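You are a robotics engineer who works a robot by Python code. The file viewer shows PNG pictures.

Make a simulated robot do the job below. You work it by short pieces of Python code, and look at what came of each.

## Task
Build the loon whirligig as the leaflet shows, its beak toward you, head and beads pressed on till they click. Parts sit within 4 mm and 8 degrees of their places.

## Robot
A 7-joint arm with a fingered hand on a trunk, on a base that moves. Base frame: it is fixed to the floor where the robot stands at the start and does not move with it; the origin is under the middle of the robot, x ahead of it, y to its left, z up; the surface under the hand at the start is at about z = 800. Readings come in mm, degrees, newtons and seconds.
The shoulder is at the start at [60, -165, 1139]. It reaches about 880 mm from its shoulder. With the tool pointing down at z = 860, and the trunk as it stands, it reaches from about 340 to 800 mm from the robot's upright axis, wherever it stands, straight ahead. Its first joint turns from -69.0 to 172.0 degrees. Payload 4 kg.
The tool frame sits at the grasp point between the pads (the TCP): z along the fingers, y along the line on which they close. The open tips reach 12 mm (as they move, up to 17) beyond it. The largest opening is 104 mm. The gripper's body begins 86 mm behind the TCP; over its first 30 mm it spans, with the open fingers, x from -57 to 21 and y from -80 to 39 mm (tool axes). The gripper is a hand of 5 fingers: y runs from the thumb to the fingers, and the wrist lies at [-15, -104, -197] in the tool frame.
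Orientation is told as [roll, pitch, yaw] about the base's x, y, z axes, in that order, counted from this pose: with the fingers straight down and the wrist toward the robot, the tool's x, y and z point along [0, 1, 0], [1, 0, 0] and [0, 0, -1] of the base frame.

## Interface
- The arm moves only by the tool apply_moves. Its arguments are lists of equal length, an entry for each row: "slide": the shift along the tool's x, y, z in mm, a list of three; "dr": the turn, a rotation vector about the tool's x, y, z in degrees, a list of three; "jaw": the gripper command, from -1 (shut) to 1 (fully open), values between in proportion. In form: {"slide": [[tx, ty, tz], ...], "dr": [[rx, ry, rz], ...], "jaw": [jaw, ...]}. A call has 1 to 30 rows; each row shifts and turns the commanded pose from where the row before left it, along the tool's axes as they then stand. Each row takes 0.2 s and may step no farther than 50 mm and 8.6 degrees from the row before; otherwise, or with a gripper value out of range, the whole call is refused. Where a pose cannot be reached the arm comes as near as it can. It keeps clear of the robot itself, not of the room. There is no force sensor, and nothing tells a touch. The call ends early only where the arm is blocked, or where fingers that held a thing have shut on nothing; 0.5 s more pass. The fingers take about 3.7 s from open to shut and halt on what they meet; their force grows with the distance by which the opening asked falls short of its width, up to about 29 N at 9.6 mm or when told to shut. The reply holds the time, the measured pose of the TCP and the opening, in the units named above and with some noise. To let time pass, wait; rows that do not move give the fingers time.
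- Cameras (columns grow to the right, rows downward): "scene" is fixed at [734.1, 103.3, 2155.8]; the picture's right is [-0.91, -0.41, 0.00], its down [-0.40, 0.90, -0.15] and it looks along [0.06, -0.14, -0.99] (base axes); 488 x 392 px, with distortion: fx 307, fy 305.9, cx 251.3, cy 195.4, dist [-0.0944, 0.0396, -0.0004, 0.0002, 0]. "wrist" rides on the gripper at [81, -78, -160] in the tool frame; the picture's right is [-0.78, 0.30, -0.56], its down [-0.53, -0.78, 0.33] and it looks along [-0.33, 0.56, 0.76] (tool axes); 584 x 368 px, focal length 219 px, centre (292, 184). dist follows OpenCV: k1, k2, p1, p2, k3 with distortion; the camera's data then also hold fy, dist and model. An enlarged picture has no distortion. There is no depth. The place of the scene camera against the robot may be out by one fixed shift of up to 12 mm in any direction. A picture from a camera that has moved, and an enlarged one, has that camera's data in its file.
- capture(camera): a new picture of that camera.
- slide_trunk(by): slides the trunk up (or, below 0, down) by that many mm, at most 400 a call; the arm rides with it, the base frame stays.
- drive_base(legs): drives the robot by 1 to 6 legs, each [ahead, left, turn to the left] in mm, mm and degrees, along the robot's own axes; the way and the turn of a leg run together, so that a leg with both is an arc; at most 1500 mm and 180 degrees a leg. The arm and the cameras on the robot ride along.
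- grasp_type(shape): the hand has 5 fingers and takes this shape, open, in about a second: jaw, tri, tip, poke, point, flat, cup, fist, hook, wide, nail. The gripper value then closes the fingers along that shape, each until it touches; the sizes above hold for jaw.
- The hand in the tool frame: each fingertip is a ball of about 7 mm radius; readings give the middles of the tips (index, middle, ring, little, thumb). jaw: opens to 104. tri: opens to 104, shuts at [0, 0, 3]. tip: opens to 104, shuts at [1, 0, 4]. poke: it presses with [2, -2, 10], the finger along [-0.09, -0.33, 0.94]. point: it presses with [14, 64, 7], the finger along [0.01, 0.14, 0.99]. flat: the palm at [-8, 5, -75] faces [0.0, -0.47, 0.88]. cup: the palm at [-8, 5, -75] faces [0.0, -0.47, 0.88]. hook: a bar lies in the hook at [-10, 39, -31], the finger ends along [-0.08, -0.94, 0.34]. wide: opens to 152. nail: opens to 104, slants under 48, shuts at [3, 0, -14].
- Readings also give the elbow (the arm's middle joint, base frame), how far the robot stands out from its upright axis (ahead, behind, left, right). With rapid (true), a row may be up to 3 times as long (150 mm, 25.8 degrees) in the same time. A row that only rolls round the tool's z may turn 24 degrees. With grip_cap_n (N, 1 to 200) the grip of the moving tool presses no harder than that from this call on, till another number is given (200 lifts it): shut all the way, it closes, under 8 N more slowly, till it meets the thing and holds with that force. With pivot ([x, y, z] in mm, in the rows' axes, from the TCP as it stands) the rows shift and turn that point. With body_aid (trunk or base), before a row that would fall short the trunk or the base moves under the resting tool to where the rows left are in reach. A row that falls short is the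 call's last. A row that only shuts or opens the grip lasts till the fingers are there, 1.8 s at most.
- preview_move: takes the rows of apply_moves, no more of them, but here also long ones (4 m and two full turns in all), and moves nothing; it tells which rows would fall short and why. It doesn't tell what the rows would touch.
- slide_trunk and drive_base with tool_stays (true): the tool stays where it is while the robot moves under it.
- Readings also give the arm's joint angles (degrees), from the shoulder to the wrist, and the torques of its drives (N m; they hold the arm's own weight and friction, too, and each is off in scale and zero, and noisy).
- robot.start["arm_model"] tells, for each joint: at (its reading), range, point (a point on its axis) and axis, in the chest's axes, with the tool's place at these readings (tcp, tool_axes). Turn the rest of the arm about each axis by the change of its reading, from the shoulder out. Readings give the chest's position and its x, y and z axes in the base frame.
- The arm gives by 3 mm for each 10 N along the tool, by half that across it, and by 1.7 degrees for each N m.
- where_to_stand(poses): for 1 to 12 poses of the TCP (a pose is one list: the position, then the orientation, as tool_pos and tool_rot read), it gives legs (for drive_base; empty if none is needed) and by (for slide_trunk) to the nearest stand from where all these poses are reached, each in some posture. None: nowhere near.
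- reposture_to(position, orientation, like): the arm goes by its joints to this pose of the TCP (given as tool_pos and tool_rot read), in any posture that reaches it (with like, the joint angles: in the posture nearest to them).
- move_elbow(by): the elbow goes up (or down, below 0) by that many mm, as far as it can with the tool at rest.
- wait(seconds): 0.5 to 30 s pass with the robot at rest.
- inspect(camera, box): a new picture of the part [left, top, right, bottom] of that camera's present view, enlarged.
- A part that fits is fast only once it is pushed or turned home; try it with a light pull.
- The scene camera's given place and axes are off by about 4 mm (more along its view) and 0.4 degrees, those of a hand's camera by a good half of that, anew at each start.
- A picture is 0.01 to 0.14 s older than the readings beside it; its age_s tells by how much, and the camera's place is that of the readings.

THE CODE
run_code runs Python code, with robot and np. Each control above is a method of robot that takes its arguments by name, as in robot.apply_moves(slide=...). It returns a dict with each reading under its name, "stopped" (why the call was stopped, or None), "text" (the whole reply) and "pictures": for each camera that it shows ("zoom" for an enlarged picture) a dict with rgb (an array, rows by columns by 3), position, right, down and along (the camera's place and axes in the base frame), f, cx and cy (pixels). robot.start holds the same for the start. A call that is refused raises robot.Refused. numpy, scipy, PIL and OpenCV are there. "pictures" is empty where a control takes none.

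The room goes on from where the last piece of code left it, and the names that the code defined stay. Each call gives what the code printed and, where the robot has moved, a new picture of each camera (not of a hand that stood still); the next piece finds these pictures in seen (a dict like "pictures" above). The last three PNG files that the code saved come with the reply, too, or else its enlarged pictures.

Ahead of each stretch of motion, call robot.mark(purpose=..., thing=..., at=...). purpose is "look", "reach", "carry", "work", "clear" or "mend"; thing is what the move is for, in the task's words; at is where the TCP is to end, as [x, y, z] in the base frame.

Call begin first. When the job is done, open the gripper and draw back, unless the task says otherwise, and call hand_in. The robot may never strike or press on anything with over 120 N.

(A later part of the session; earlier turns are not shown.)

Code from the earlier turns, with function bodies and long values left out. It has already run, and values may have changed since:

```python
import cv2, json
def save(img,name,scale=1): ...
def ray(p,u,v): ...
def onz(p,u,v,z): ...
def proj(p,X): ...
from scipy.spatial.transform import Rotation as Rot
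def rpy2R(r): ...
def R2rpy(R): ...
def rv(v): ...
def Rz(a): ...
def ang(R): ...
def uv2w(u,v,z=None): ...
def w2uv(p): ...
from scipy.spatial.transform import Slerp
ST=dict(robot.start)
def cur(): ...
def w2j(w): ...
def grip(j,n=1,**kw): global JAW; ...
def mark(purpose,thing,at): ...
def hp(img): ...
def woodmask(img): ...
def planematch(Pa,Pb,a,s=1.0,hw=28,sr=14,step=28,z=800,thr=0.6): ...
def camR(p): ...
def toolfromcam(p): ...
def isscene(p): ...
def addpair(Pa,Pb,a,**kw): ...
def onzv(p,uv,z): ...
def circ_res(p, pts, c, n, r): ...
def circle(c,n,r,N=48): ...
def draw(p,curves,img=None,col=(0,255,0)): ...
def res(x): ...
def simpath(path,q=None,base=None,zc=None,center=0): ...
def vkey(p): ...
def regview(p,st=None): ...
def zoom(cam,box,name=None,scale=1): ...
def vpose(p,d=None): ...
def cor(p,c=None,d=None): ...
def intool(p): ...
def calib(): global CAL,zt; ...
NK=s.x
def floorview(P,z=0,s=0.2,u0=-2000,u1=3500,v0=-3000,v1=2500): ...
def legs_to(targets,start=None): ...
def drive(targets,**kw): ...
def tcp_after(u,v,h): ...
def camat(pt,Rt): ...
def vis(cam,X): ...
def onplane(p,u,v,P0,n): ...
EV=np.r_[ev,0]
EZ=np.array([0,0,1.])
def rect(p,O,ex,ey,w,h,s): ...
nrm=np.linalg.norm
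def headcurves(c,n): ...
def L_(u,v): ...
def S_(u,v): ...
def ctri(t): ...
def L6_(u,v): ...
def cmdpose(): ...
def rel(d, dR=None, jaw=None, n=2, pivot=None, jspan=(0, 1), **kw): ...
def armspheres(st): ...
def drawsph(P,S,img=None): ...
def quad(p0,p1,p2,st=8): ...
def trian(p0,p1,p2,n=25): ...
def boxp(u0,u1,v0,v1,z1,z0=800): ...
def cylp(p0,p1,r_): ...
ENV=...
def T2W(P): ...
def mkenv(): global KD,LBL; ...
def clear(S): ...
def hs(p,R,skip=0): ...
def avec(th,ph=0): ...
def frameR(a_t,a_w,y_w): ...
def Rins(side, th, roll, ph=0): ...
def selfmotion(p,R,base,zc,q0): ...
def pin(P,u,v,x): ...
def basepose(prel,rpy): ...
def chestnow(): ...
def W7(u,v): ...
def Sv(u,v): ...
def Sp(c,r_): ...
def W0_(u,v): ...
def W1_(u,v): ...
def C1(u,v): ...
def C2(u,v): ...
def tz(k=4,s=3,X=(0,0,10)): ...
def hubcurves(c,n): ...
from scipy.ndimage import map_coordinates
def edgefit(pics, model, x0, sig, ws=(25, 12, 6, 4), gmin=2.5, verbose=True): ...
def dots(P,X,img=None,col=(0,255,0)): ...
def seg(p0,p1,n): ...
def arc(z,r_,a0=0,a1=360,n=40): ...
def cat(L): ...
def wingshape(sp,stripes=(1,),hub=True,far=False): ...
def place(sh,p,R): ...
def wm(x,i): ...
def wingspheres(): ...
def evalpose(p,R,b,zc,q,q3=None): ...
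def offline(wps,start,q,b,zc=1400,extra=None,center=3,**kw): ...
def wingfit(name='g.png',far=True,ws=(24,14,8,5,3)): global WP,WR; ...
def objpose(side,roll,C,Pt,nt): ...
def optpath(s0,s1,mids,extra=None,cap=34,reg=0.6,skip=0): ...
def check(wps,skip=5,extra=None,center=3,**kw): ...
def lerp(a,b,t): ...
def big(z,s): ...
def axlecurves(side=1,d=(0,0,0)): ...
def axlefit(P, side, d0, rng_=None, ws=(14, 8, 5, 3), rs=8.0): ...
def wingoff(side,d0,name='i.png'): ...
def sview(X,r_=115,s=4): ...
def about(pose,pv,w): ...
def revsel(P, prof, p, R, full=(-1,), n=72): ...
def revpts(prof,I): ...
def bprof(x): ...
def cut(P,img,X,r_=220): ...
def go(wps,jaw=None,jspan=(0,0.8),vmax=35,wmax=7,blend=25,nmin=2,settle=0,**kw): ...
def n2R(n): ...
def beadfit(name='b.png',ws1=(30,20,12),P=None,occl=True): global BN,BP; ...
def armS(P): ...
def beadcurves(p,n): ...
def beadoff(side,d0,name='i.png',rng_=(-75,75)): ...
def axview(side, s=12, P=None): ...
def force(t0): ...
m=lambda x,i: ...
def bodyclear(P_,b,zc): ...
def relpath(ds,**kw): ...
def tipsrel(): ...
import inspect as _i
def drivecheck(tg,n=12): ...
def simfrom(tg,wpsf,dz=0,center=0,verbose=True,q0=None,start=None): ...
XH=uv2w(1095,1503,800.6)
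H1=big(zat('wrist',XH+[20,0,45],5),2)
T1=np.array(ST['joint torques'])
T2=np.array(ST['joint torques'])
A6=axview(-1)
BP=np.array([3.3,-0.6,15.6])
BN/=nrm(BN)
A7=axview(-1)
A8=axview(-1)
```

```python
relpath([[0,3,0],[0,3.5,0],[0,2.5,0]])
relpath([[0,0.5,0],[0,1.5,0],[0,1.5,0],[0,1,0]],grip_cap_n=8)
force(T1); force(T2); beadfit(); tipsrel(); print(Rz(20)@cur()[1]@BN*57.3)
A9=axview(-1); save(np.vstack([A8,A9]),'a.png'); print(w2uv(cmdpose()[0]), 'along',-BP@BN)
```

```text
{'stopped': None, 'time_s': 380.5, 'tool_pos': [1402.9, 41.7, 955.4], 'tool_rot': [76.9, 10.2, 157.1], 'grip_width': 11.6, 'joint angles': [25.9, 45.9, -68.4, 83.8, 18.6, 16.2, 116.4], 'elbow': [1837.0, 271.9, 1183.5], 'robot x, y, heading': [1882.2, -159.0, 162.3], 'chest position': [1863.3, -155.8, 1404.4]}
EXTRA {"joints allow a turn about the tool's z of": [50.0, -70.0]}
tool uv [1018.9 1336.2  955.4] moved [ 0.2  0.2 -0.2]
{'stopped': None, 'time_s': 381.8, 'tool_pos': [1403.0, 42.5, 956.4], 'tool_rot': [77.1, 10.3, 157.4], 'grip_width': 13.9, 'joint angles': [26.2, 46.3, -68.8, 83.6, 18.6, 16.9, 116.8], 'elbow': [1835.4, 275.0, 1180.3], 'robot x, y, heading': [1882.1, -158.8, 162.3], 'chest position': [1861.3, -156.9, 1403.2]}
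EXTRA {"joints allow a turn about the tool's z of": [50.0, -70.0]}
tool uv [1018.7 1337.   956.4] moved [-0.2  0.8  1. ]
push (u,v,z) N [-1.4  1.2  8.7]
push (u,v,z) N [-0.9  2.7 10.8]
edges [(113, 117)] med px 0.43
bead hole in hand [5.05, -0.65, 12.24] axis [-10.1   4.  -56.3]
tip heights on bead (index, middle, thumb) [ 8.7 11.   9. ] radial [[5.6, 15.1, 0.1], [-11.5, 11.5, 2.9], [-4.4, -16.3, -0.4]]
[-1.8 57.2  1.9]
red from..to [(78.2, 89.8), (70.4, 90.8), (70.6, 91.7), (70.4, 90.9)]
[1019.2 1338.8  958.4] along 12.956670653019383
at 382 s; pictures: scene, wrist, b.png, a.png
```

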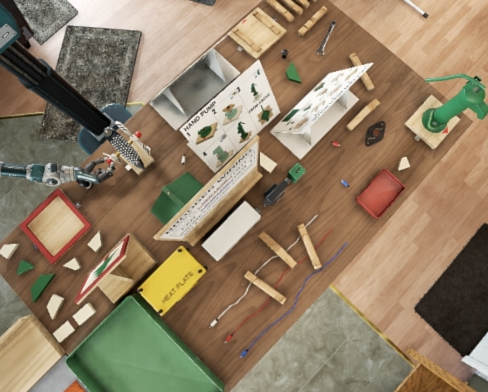

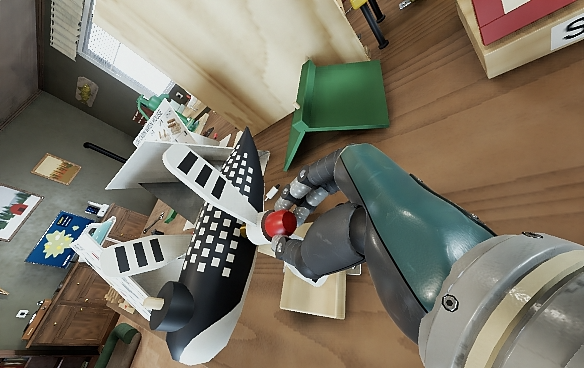

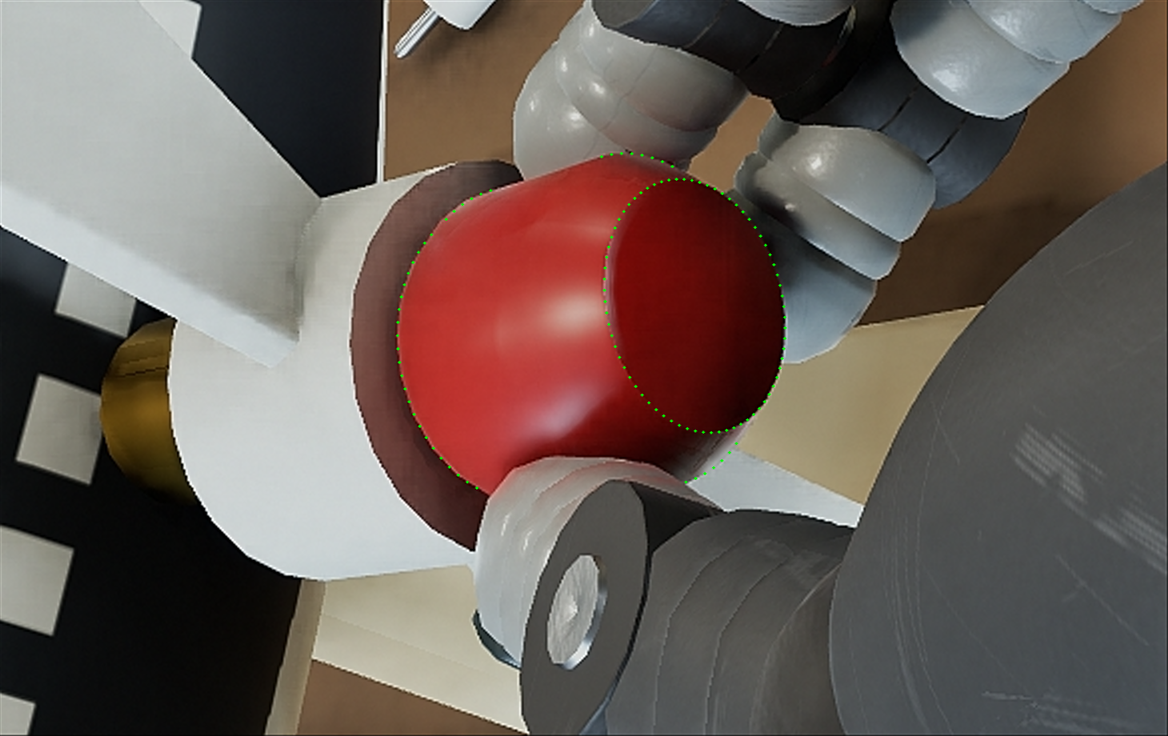

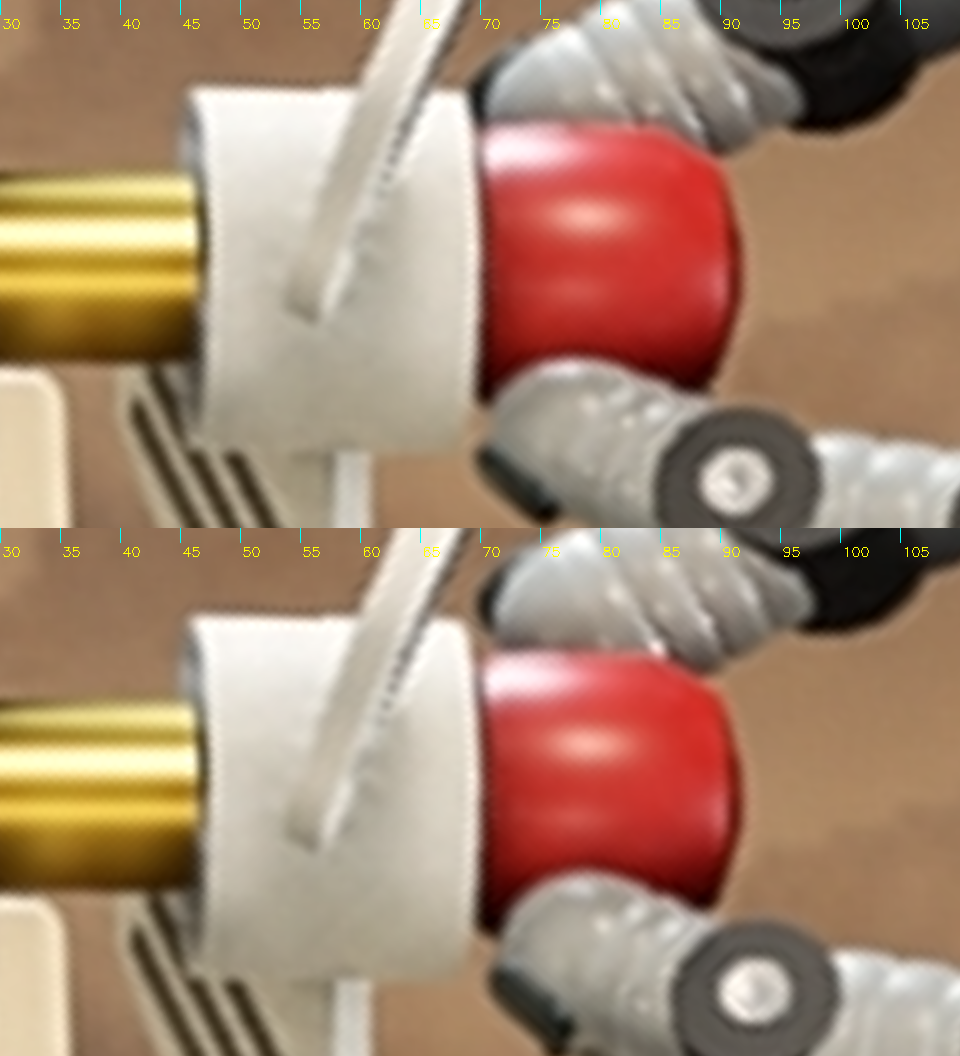

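```python
mark('clear','right bead',uv2w(1025,1400,965))
grip(w2j(36))
A10=axview(-1); save(A10,'a.png')
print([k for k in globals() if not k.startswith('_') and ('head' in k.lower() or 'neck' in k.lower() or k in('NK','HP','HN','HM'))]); print(NK)
SH=sview(XH+[15,0,40],130,3.5); save(draw(cor(SH),headcurves(XH,EZ)),'h.png')
```

```text
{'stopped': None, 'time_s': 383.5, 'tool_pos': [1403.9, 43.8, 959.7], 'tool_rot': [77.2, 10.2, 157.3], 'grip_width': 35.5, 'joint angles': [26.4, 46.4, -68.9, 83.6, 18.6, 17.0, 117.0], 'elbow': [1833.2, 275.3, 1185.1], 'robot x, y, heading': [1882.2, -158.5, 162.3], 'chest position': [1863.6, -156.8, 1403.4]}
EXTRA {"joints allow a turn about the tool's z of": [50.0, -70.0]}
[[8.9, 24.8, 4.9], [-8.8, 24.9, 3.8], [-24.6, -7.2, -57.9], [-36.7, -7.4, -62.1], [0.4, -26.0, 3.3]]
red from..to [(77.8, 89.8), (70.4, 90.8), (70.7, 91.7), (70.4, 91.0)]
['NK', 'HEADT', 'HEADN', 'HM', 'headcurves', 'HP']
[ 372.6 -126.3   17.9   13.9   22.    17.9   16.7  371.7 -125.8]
at 383 s; pictures: scene, wrist, a.png, h.png
```

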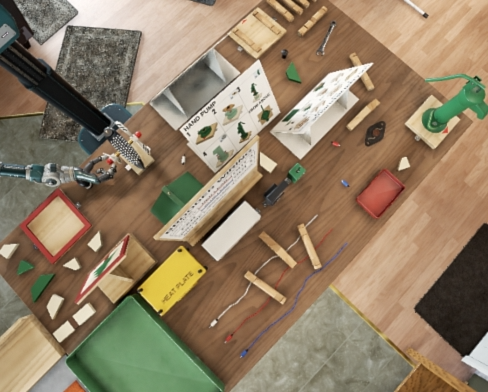

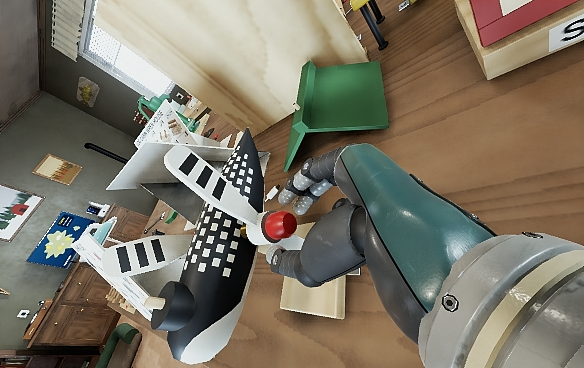

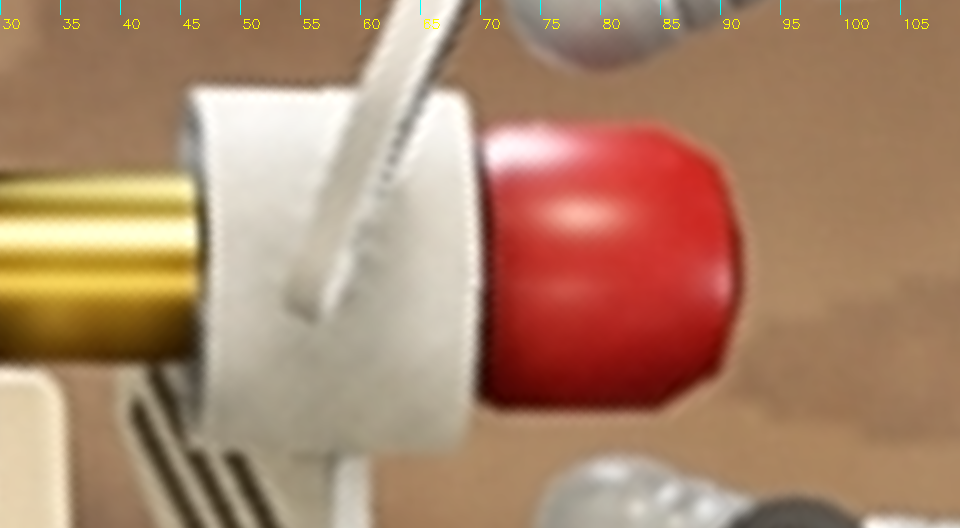

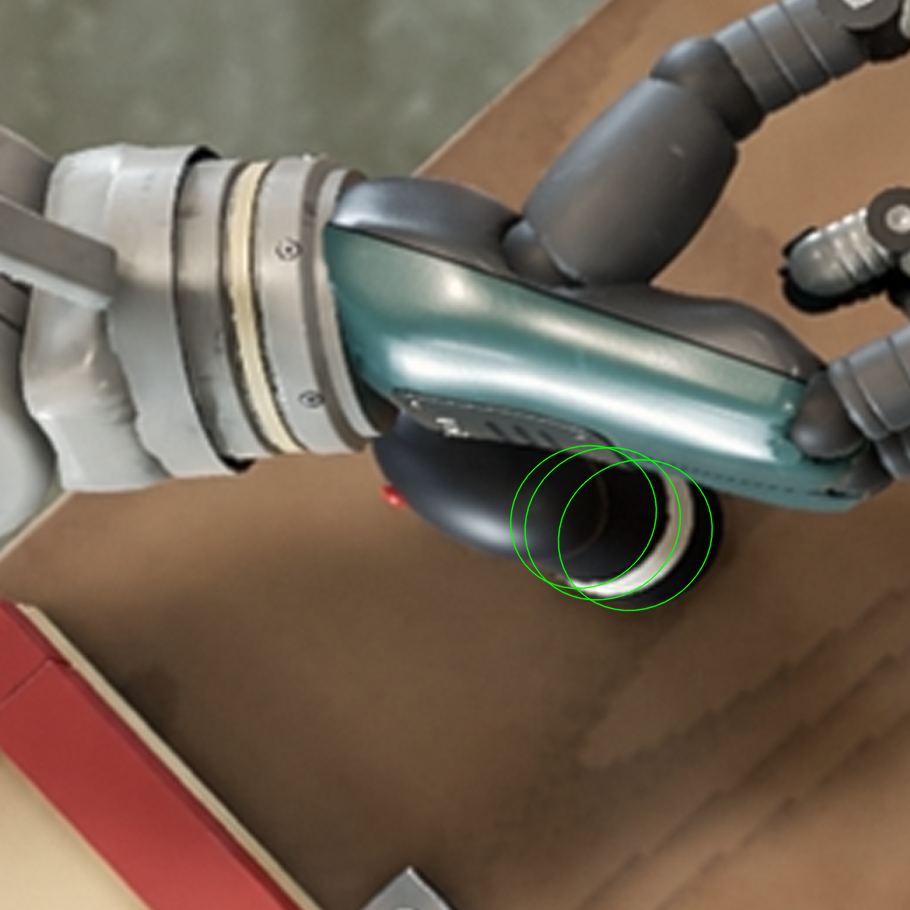

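```python
for k in ('HEADT','HEADN','HM','HP'): v=globals()[k]; print(k,np.shape(v), v if np.size(v)<30 else '')
Hc=cor(H1)
e1=onz(Hc,670,233,863.6) if len(_i.signature(onz).parameters)>=4 else None
print(e1)
```

```text
HEADT (3,) [ 1.7  0.4 38.3]
HEADN (3,) [-0.  0. -1.]
HM (9, 2) [[245. 228.]
 [345. 143.]
 [375. 145.]
 [497. 235.]
 [584. 245.]
 [584. 368.]
 [420. 368.]
 [365. 265.]
 [310. 287.]]
HP (3,) [1535.3  167.7  840. ]
[1541.8  153.3  863.6]
at 383 s; pictures: none, as the robot has not moved
```

```python
e1=onz(Hc,670,233,863.6); e2=onz(Hc,641,434,863.6); bk=onz(Hc,133,308,858.6); bb=onz(Hc,926,345,860)
print('eyes',w2uv(e1),w2uv(e2),'beak',w2uv(bk),'back',w2uv(bb))
dd=bk-(e1+e2)/2; print('beak heading',np.degrees(np.arctan2(dd[1],dd[0]))); de=e2-e1; print('eye normal',np.degrees(np.arctan2(de[1],de[0]))-90)
Sc=cor(SH); print('scene shift', w2uv(onz(Sc,640,536,800.6))-w2uv(onz(Sc,632,536,800.6)))
XH=uv2w(1092.5,1501,800.6)
ENV['beadR']=ENV['beadL']*[1,-1,1]+[0,2508,0]; mkenv()
RH=rpy2R([0,0,-100]); p,R=cur()
pH=XH+[0,0,105]
Rm=Slerp([0,1],Rot.from_matrix([R,RH]))(0.55).as_matrix()
wps=[(p+EV*35,R),(uv2w(1065,1460,960),Rm),(pH+[0,0,25],RH),(pH,RH)]
check(wps,skip=0,center=0)
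save(draw(Hc,headcurves(XH,EZ)),'h1.png'); save(draw(Sc,headcurves(XH,EZ)),'h.png')
```

```text
eyes [1111.  1488.6  863.6] [1105.1 1518.4  863.6] beak [1163.2 1514.9  858.6] back [1070.7 1495.2  860. ]
beak heading -8.407984140971287
eye normal -8.682894481419694
scene shift [-1.3 -1.3  0. ]
22 rows: every row is in reach
hand [2, 9, 20, 27, 34, 41, 47, 54, 62, 70, 69, 66, 63, 60, 57, 54, 51, 48, 45, 38, 25, 16] (2.4, 0, 'beadR')
arm (128.9, 0, 'head') margin,joint,row (49, 3, 20) q end [ 58.6  60.  -98.   89.8 -61.4  45.   87. ]
at 383 s; pictures: scene, wrist, h1.png, h.png
```

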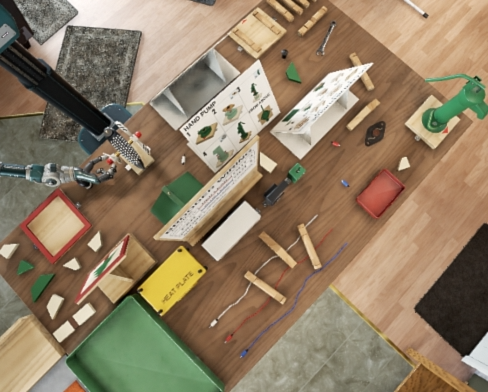

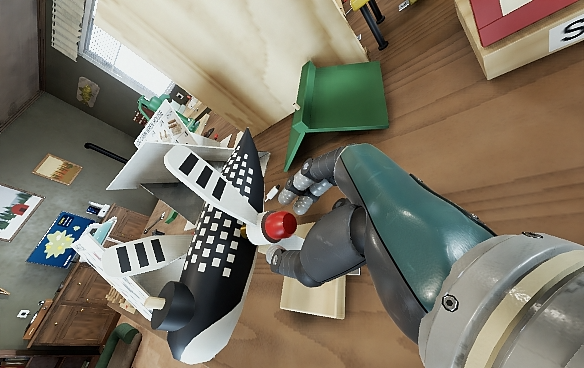

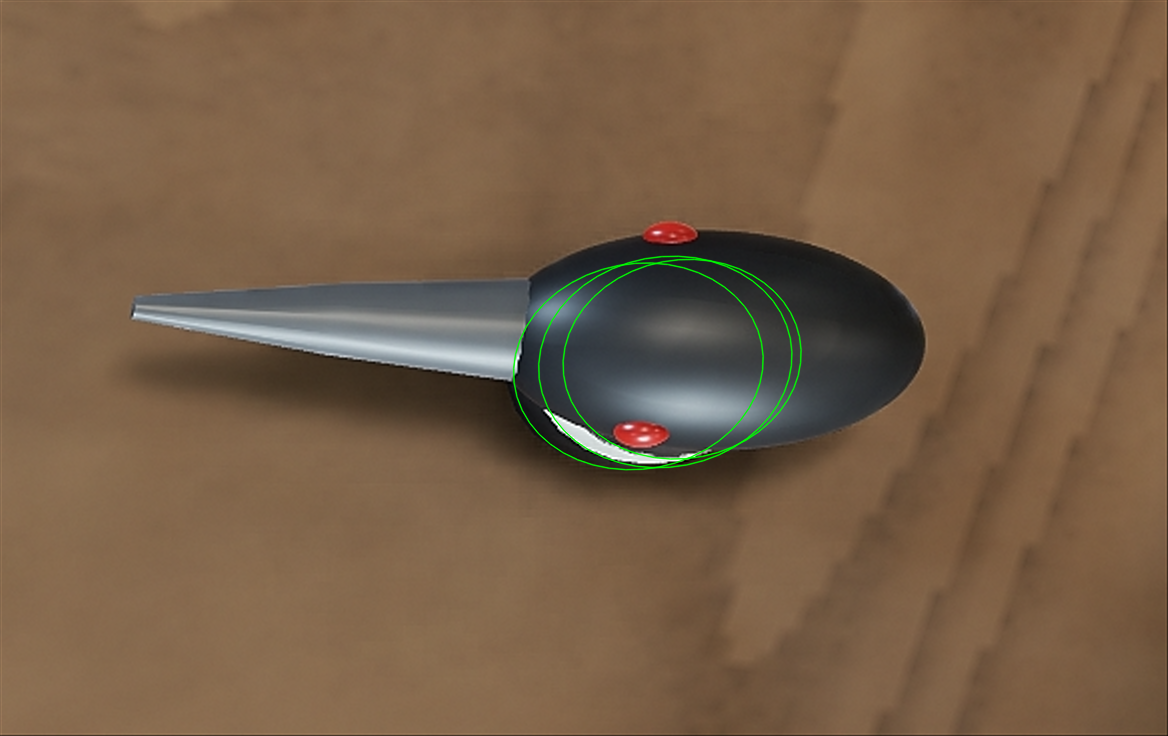

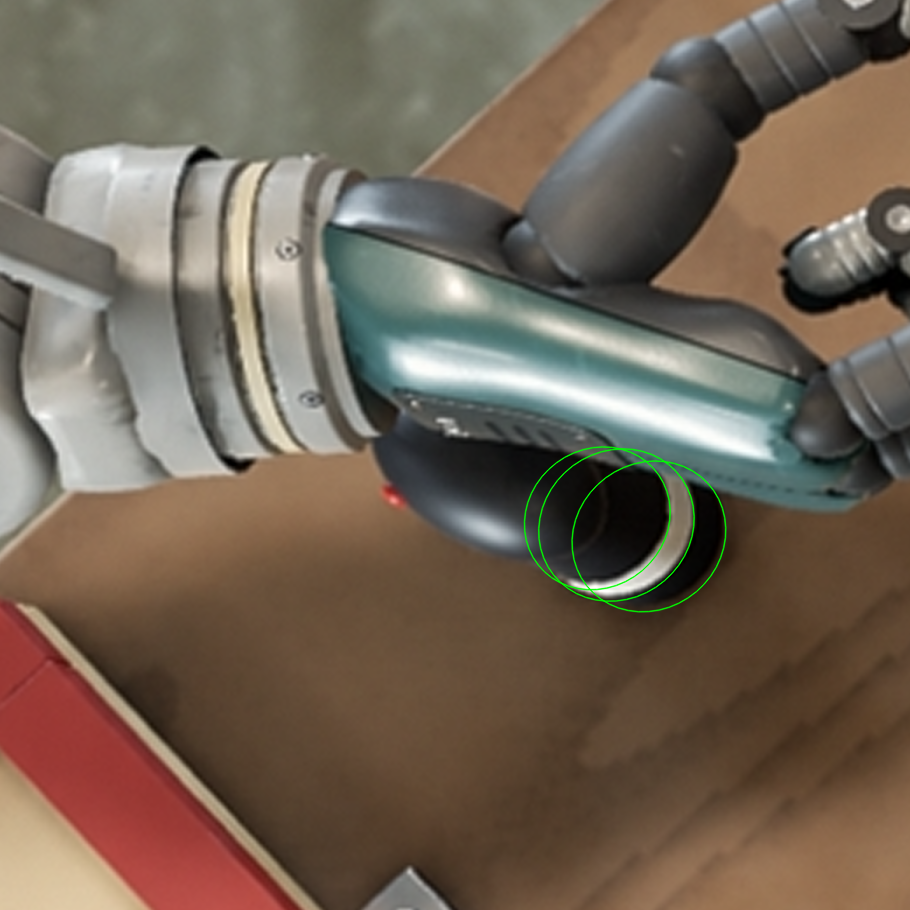

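```python
XH=uv2w(1092.9,1501,800.6); RH=rpy2R([0,0,-98.5]); p,R=cmdpose()
pG=XH+[0,0,37.5]
Rm=Slerp([0,1],Rot.from_matrix([R,RH]))(0.55).as_matrix()
wps=[(p+EV*38,R),(uv2w(1065,1460,960),Rm),(XH+[0,0,128],RH),(pG,RH)]
mark('reach','head',pG)
check(wps,center=0,blend=18)
go(wps,jaw=w2j(60),jspan=(0.15,0.6),blend=18,settle=1)
I=tz(3.2,2,(10,0,10)); SH=sview(XH+[15,0,40],130,3.5)
save(draw(cor(I),headcurves(XH,EZ)),'h1.png'); save(draw(cor(SH),headcurves(XH,EZ)),'h.png')
```

```text
25 rows: every row is in reach
hand [18, 33, 49, 60, 66, 68, 71, 74, 77, 78, 77, 77, 76, 74, 71, 69, 67, 64, 62, 61, 56, 35, 5, 0, -2] (-2.3, 10, 'head')
arm (128.7, 0, 'head') margin,joint,row (50, 3, 20) q end [ 51.1  52.7 -96.2  77.4 -57.8  44.1  76.9]
{'stopped': None, 'time_s': 388.9, 'tool_pos': [1528.7, 171.1, 837.3], 'tool_rot': [0.4, -0.2, -98.3], 'grip_width': 59.1, 'joint angles': [51.9, 49.5, -97.6, 71.9, -54.3, 46.2, 74.1], 'elbow': [1775.4, 308.7, 1254.3], 'robot x, y, heading': [1882.2, -158.6, 162.3], 'chest position': [1863.1, -156.3, 1403.4]}
EXTRA {"joints allow a turn about the tool's z of": [250.0, -230.0]}
tool uv [1092.7 1500.9  837.3] err uv [-0.2 -0.1 -0.8] rot err [-0.1 -0.4  0.2]
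at 389 s; pictures: scene, wrist, h1.png, h.png
```

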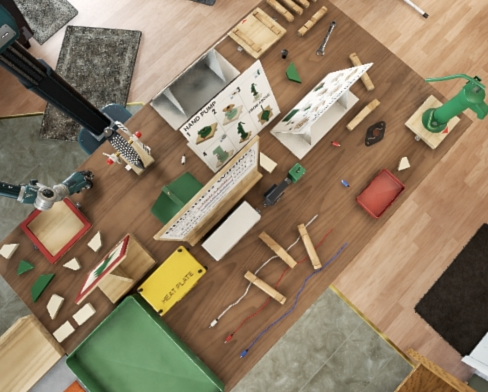

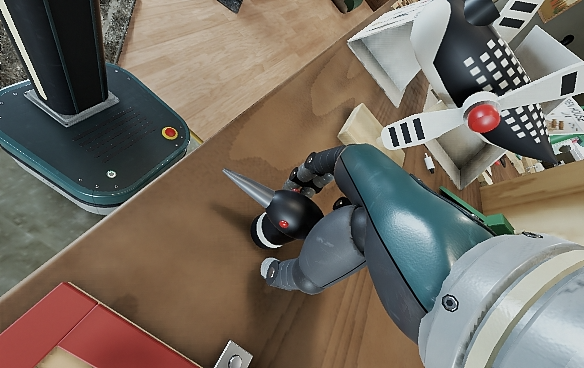

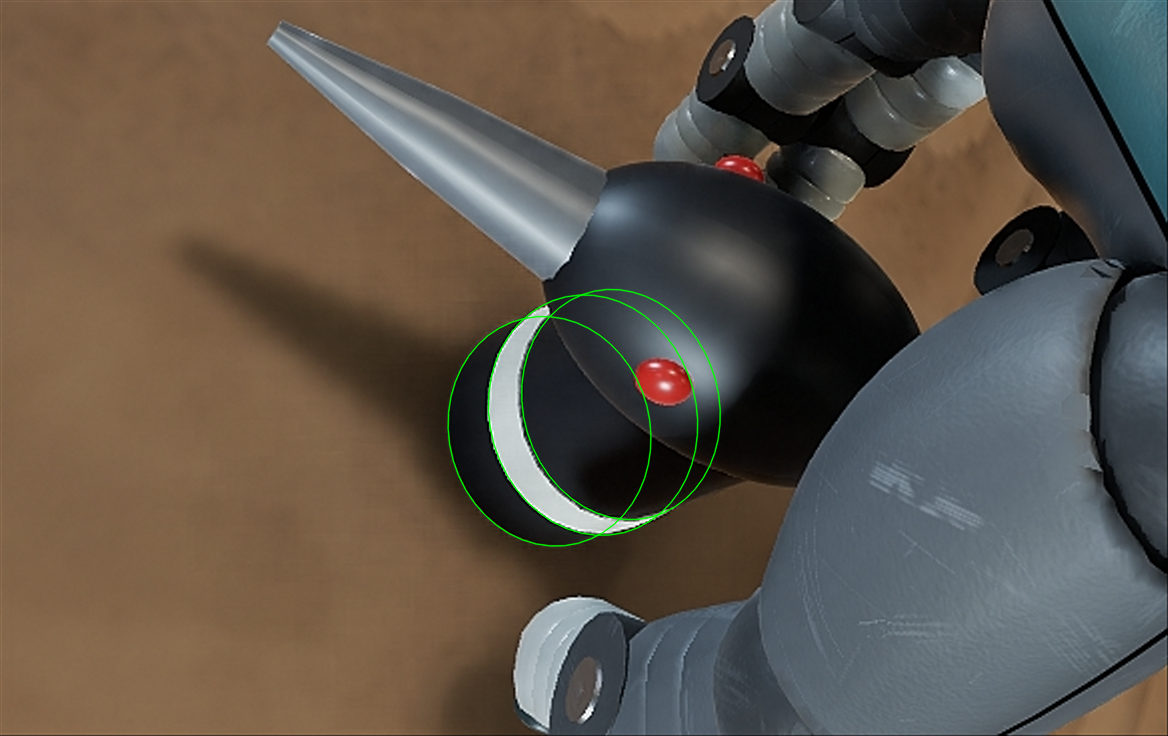

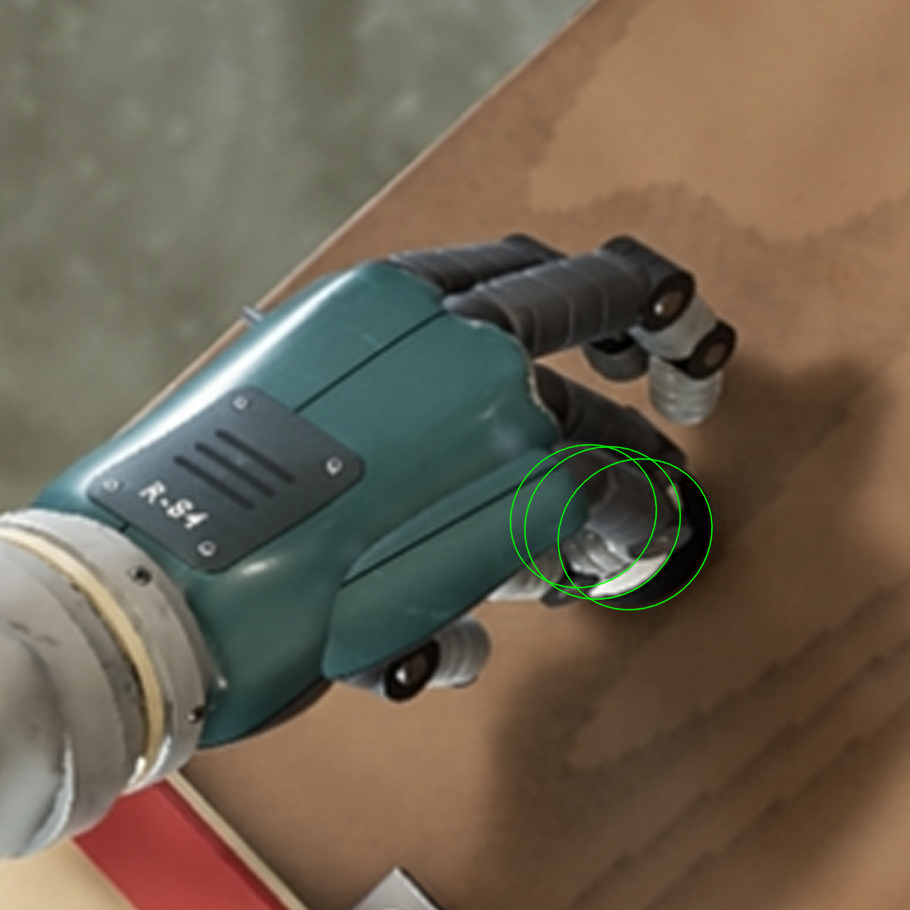

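```python
Ic=cor(I); pt,Rt=vpose(I)
def tri2(obs):
    A_=np.zeros((3,3)); b_=np.zeros(3)
    for P,(u,v) in obs:
        o,d=ray(P,u,v); d=d/nrm(d); M=np.eye(3)-np.outer(d,d); A_+=M; b_+=M@o
    return np.linalg.solve(A_,b_)
E=tri2([(Ic,(664,381)),(Hc,(641,434))]); B=tri2([(Ic,(274,32)),(Hc,(133,308))])
print('eye',Rz(8.5)@(E-XH),'beak',Rz(8.5)@(B-XH))
E=onz(Ic,664,381,863.6); B=onz(Ic,274,32,858.6); print('eye',Rz(8.5)@(E-XH),'beak',Rz(8.5)@(B-XH))
print('head in hand',Rt.T@(XH-pt))
I_open=I
grip(-1,grip_cap_n=7.5)
I=tz(3.2,2,(10,0,10)); save(draw(cor(I),headcurves(XH,EZ)+[E[None],B[None]]),'h1.png')
```

```text
eye [15.5 14.7 64.3] beak [71.1 -0.7 56.5]
eye [14.7 14.1 63. ] beak [70.8  0.1 58. ]
head in hand [ 0.2  0.7 36.3]
{'stopped': None, 'time_s': 391.0, 'tool_pos': [1528.7, 171.5, 837.8], 'tool_rot': [0.3, -0.2, -98.3], 'grip_width': 26.2, 'joint angles': [51.9, 49.6, -97.6, 72.0, -54.4, 46.1, 74.2], 'elbow': [1772.4, 309.4, 1252.8], 'robot x, y, heading': [1882.2, -158.6, 162.3], 'chest position': [1863.4, -153.9, 1403.8]}
EXTRA {"joints allow a turn about the tool's z of": [250.0, -230.0]}
[[8.7, 19.1, 3.5], [-9.7, 17.8, 5.3], [-25.2, -6.9, -60.3], [-35.5, -6.3, -65.7], [-0.3, -24.5, 3.0]]
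at 391 s; pictures: scene, wrist, h1.png
```

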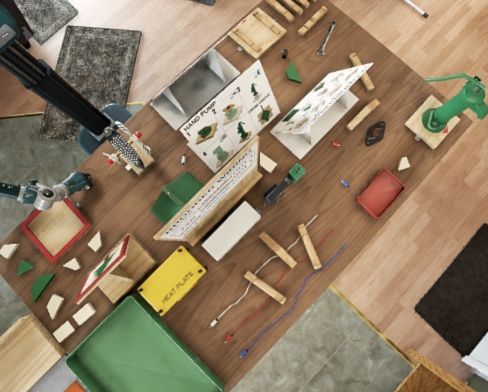

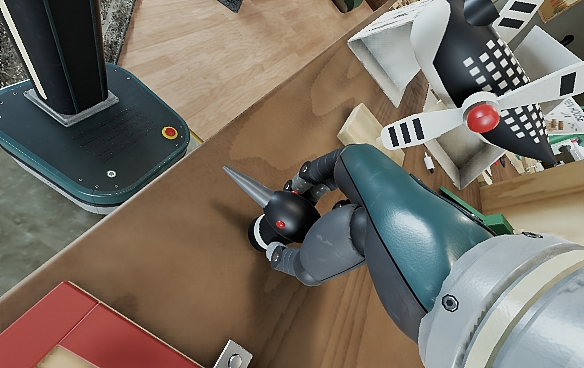

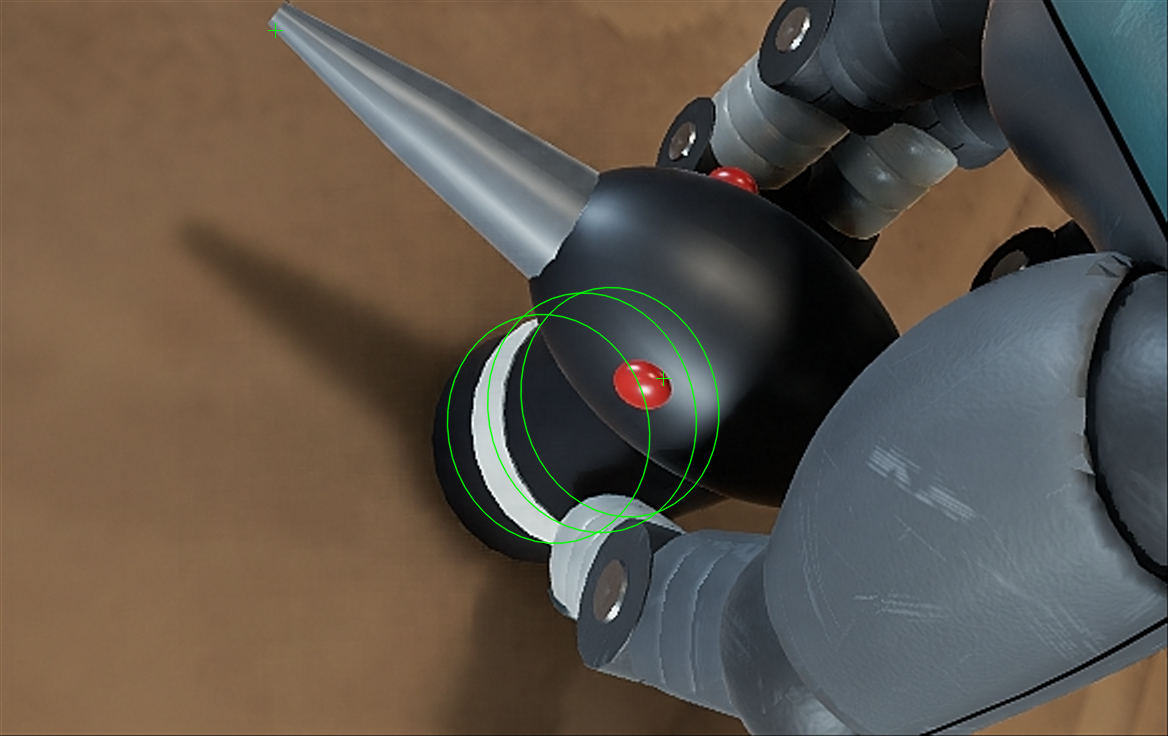

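```python
Ic=cor(I_open); RH0=Rz(-8.5); pt0,Rt0=vpose(I_open)
def cat(*S): return np.vstack([s[0] for s in S]),np.vstack([s[1] for s in S])
def seg(a,b,n):
    a=np.array(a);b=np.array(b); s=np.linspace(0,1,n)[:,None]; return a+(b-a)*s,np.tile((b-a)/nrm(b-a),(n,1))
COL=cat(arc(13.9,17.9,-32,72,26),arc(22,16.7,-35,68,26))
x=edgefit([Ic],lambda x,i: place(COL,XH+[x[0],x[1],0],RH0),[0,0],[2,2],ws=(8,5,3)); XH0=XH+[x[0],x[1],0]; print(x)
toH=lambda u,v,h: RH0.T@(onz(Ic,u,v,800.6+h)-XH0)
ec=toH(664,381,63.7); vd=RH0.T@(Ic['position']-XH0)-ec; vd/=nrm(vd); ce=circle(ec,vd,2.9,13); eye=(ce[:-1],(ce[1:]-np.roll(ce[:-1],1,0))/nrm(ce[1:]-np.roll(ce[:-1],1,0),axis=1)[:,None])
HMOD=cat(COL,arc(0,17.9,-25,60,14),seg(toH(300,28,57.3),toH(570,153,59.5),12),seg(toH(282,54,57.3),toH(520,258,59.5),12),seg(toH(271,37,57.2),toH(278,26,57.2),3),eye)
def snapmodel(P,M,p,R,w=5):
    im=cv2.GaussianBlur(P['rgb'].astype(np.float32),(0,0),1.2); X,T=place(M,p,R); U=proj(P,X); t=proj(P,X+0.05*T)-U; t/=nrm(t,axis=1)[:,None]; nn=np.c_[-t[:,1],t[:,0]]
    ss=np.arange(-w,w+0.01,0.25); Q=U[:,None]+ss[None,:,None]*nn[:,None]
    pr_=np.mean([np.stack([map_coordinates(im[...,c],[Q[...,1]+o*t[:,1:],Q[...,0]+o*t[:,:1]],order=3,mode='nearest') for c in range(3)],-1) for o in (-2,0,2)],0)
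    j=np.argmax(nrm(np.gradient(pr_,axis=1),axis=2),1); out=[]
    for k in range(len(X)):
        o,d=ray(P,*(U[k]+nn[k]*ss[j[k]])); d=d/nrm(d); out.append(o+d*((X[k]-o)@d))
    return (np.array(out)-p)@R,M[1]
HMOD=snapmodel(Ic,HMOD,XH0,RH0)
HPt=Rt0.T@(XH0-pt0); HRt=Rt0.T@RH0; print(HPt,ang(HRt@np.diag([1,-1,-1])))
def headfit(P=None,ws=(26,18,12,8,5,3),name='h1.png'):
    global HPt,HRt
    P=P or tz(3.0,2,(16,3,8)); Pt=intool(P); c=np.array([0,0,34.])
    def pose(x): R=HRt@rv(x[3:]); return HPt+HRt@c+x[:3]-R@c,R
    x=edgefit([Pt],lambda x,i: place(HMOD,*pose(x)),np.zeros(6),[3,3,2,5,5,6],ws=ws,gmin=1.5)
    HPt,HRt=pose(x); pt,Rt=vpose(P); Rw=Rz(20)@Rt@HRt
    print('head in hand',np.round(HPt,2).tolist(),'rot',ang(HRt@np.diag([1,-1,-1])),'| world uv',w2uv(pt+Rt@HPt),'rot uvz',ang(Rw))
    save(dots(Pt,place(HMOD,HPt,HRt)[0]),name); return P
save(dots(Ic,place(HMOD,XH0,RH0)[0]),'h0.png')
HPt=HPt+[0.7,-3.2,0]; HRt=HRt@Rz(-4)
_=headfit()
```

```text
edges [(49, 52)] med px 0.88
[0.1 0.5]
[ 0.2  0.3 36.3] [ 0.2 -0.4  0.3]
edges [(102, 105)] med px 0.31
head in hand [1.41, -3.03, 36.57] rot [ 0.7 -0.4  4.4] | world uv [1093.1 1505.3  800.8] rot uvz [0.5 0.2 7.3]
at 391 s; pictures: h0.png, h1.png
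```

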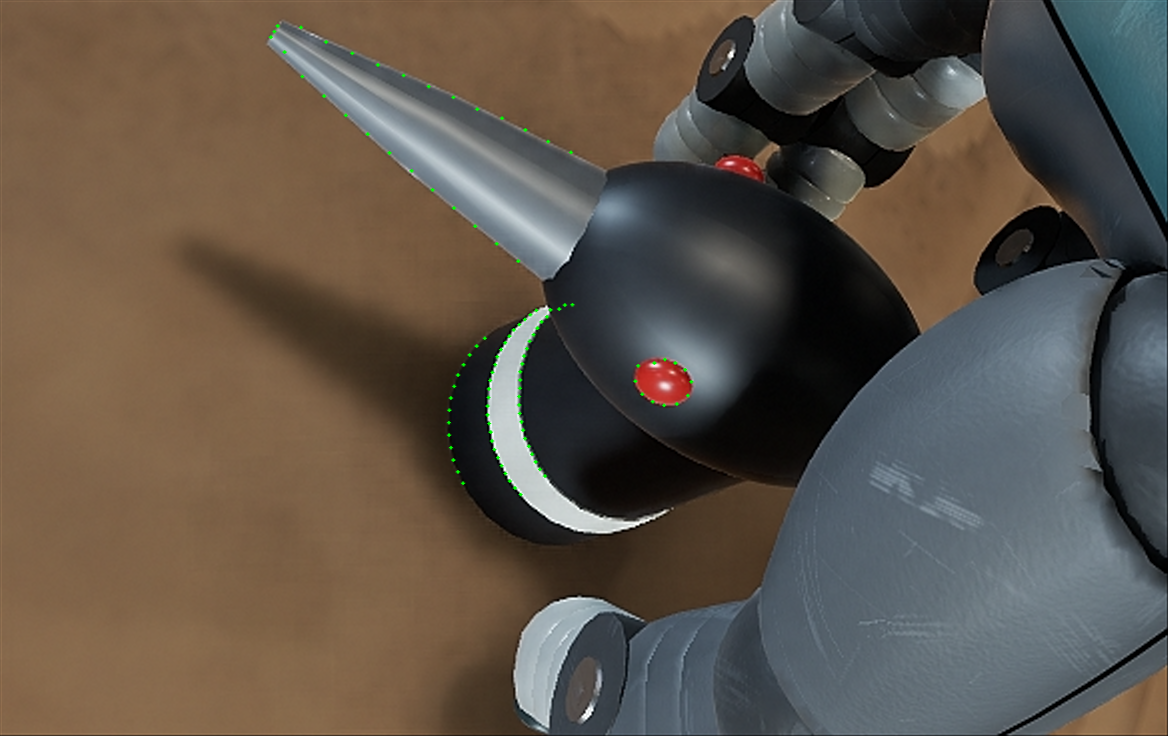

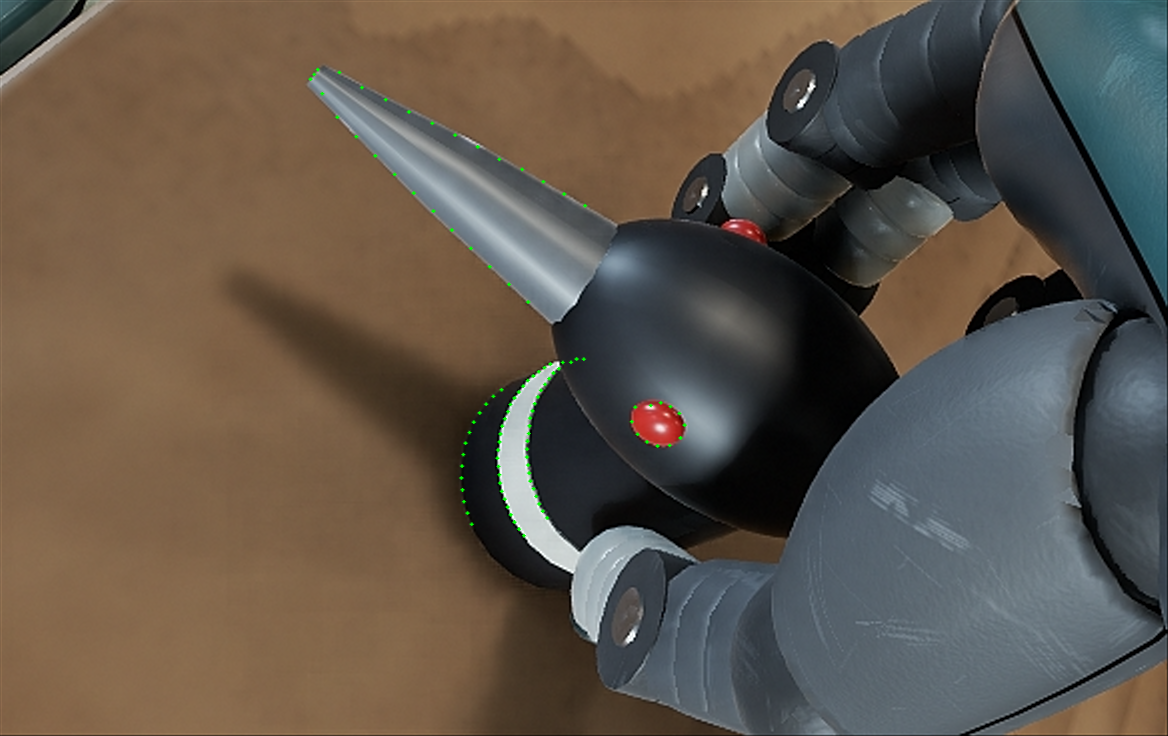

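```python
SEAT=uv2w(1093.8,1254.2,1004.6); RHD=Rz(-20)
def headpose(X): R=RHD@HRt.T; return X-R@HPt,R
pP,RP=headpose(SEAT+[0,0,12.7+12]); p,R=cmdpose()
exH=np.array([[0,0,8,18],[0,0,30,16],[-8,0,58,16],[12,0,58,16],[38,0,58,7],[55,0,58,5],[68,0,57,3]],float); exH=np.c_[HPt+exH[:,:3]@HRt.T,exH[:,3]]
wps=[(p+[0,0,50],R),(uv2w(1100,1385,1095),RP),(uv2w(1094,1262,1108),RP),(pP,RP)]
ENVh=ENV.pop('head',None); mkenv()
check(wps,skip=0,center=0,extra=exH,blend=20)
print(R2rpy(RP),w2uv(pP)); print(ENV['wingL'].min(0),ENV['wingL'].max(0),len(ENV['wingL']),ENV['wingR'].min(0),ENV['wingR'].max(0))
```

```text
15 rows: every row is in reach
hand [37, 60, 93, 90, 76, 59, 45, 44, 45, 39, 40, 45, 39, 29, 19] (19.0, 4, 'wingL')
arm (188.8, 0, 'wingR') margin,joint,row (17, 7, 13) q end [  82.4   37.6 -103.6  110.9  -87.8   39.4  154.5]
held [3, 26, 58, 89, 113, 100, 87, 70, 53, 31, 13, 17, 27, 12, 1] (1.6, 0, 'loon')
[   0.4   -0.7 -105.6] [1092.3 1251.5 1065.9]
[ 913. 1188.  855.] [1125. 1204. 1067.] 1918 [ 913.  1304.4  855. ] [1125.  1320.4 1067. ]
at 391 s; pictures: scene, wrist
```

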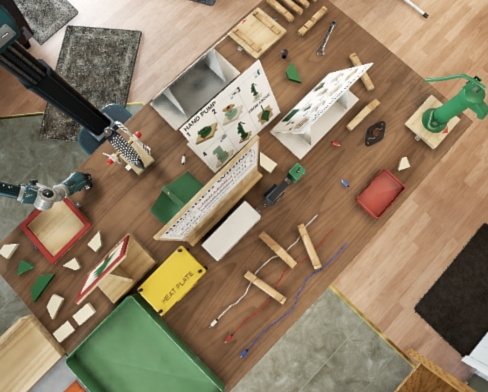

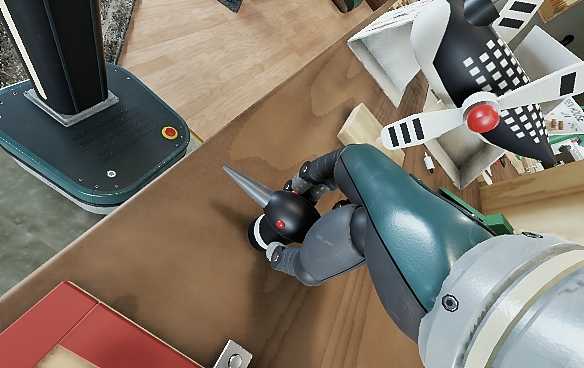

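```python
pP,RP=headpose(SEAT+[0,0,12.7+18]); p,R=cmdpose()
wps=[(p+[0,0,50],R),(uv2w(1100,1385,1105),RP),(uv2w(1094,1262,1113),RP),(pP,RP)]
SP0=sview(SEAT,65,7)
mark('carry','head',headpose(SEAT)[0])
go(wps,blend=20,vmax=30,settle=1,grip_cap_n=9)
I=headfit()
def seatcurves(d=(0,0,0)):
    c=SEAT+Rz(-20)@np.array(d,float); return [circle(c,EZ,18),circle(c,EZ,4),circle(c+EZ*11.5,EZ,4)]
SH=sview(SEAT+[0,0,15],65,7); pt,Rt=vpose(I)
save(draw(cor(I),seatcurves()),'h2.png'); save(np.hstack([draw(cor(SP0),seatcurves()),draw(cor(SH),seatcurves()+headcurves(pt+Rt@HPt,(Rt@HRt)[:,2]))]),'h.png')
```

```text
{'stopped': None, 'time_s': 395.1, 'tool_pos': [1444.1, -63.7, 1072.3], 'tool_rot': [0.5, -0.8, -105.4], 'grip_width': 26.1, 'joint angles': [84.0, 36.8, -105.5, 107.5, -81.7, 38.5, 149.1], 'elbow': [1665.4, 283.2, 1367.5], 'robot x, y, heading': [1882.3, -158.6, 162.2], 'chest position': [1863.7, -157.5, 1403.3]}
EXTRA {"joints allow a turn about the tool's z of": [10.0, -340.0]}
tool uv [1093.8 1251.4 1072.3] err uv [ 1.4 -0.2  0.4] rot err [-0.1 -0.1  0.2]
edges [(102, 105)] med px 0.29
head in hand [1.82, -2.96, 36.13] rot [0.3 0.5 3.7] | world uv [1095.4 1254.5 1036. ] rot uvz [-0.4 -1.1  1. ]
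at 395 s; pictures: scene, wrist, h1.png, h2.png, h.png
```

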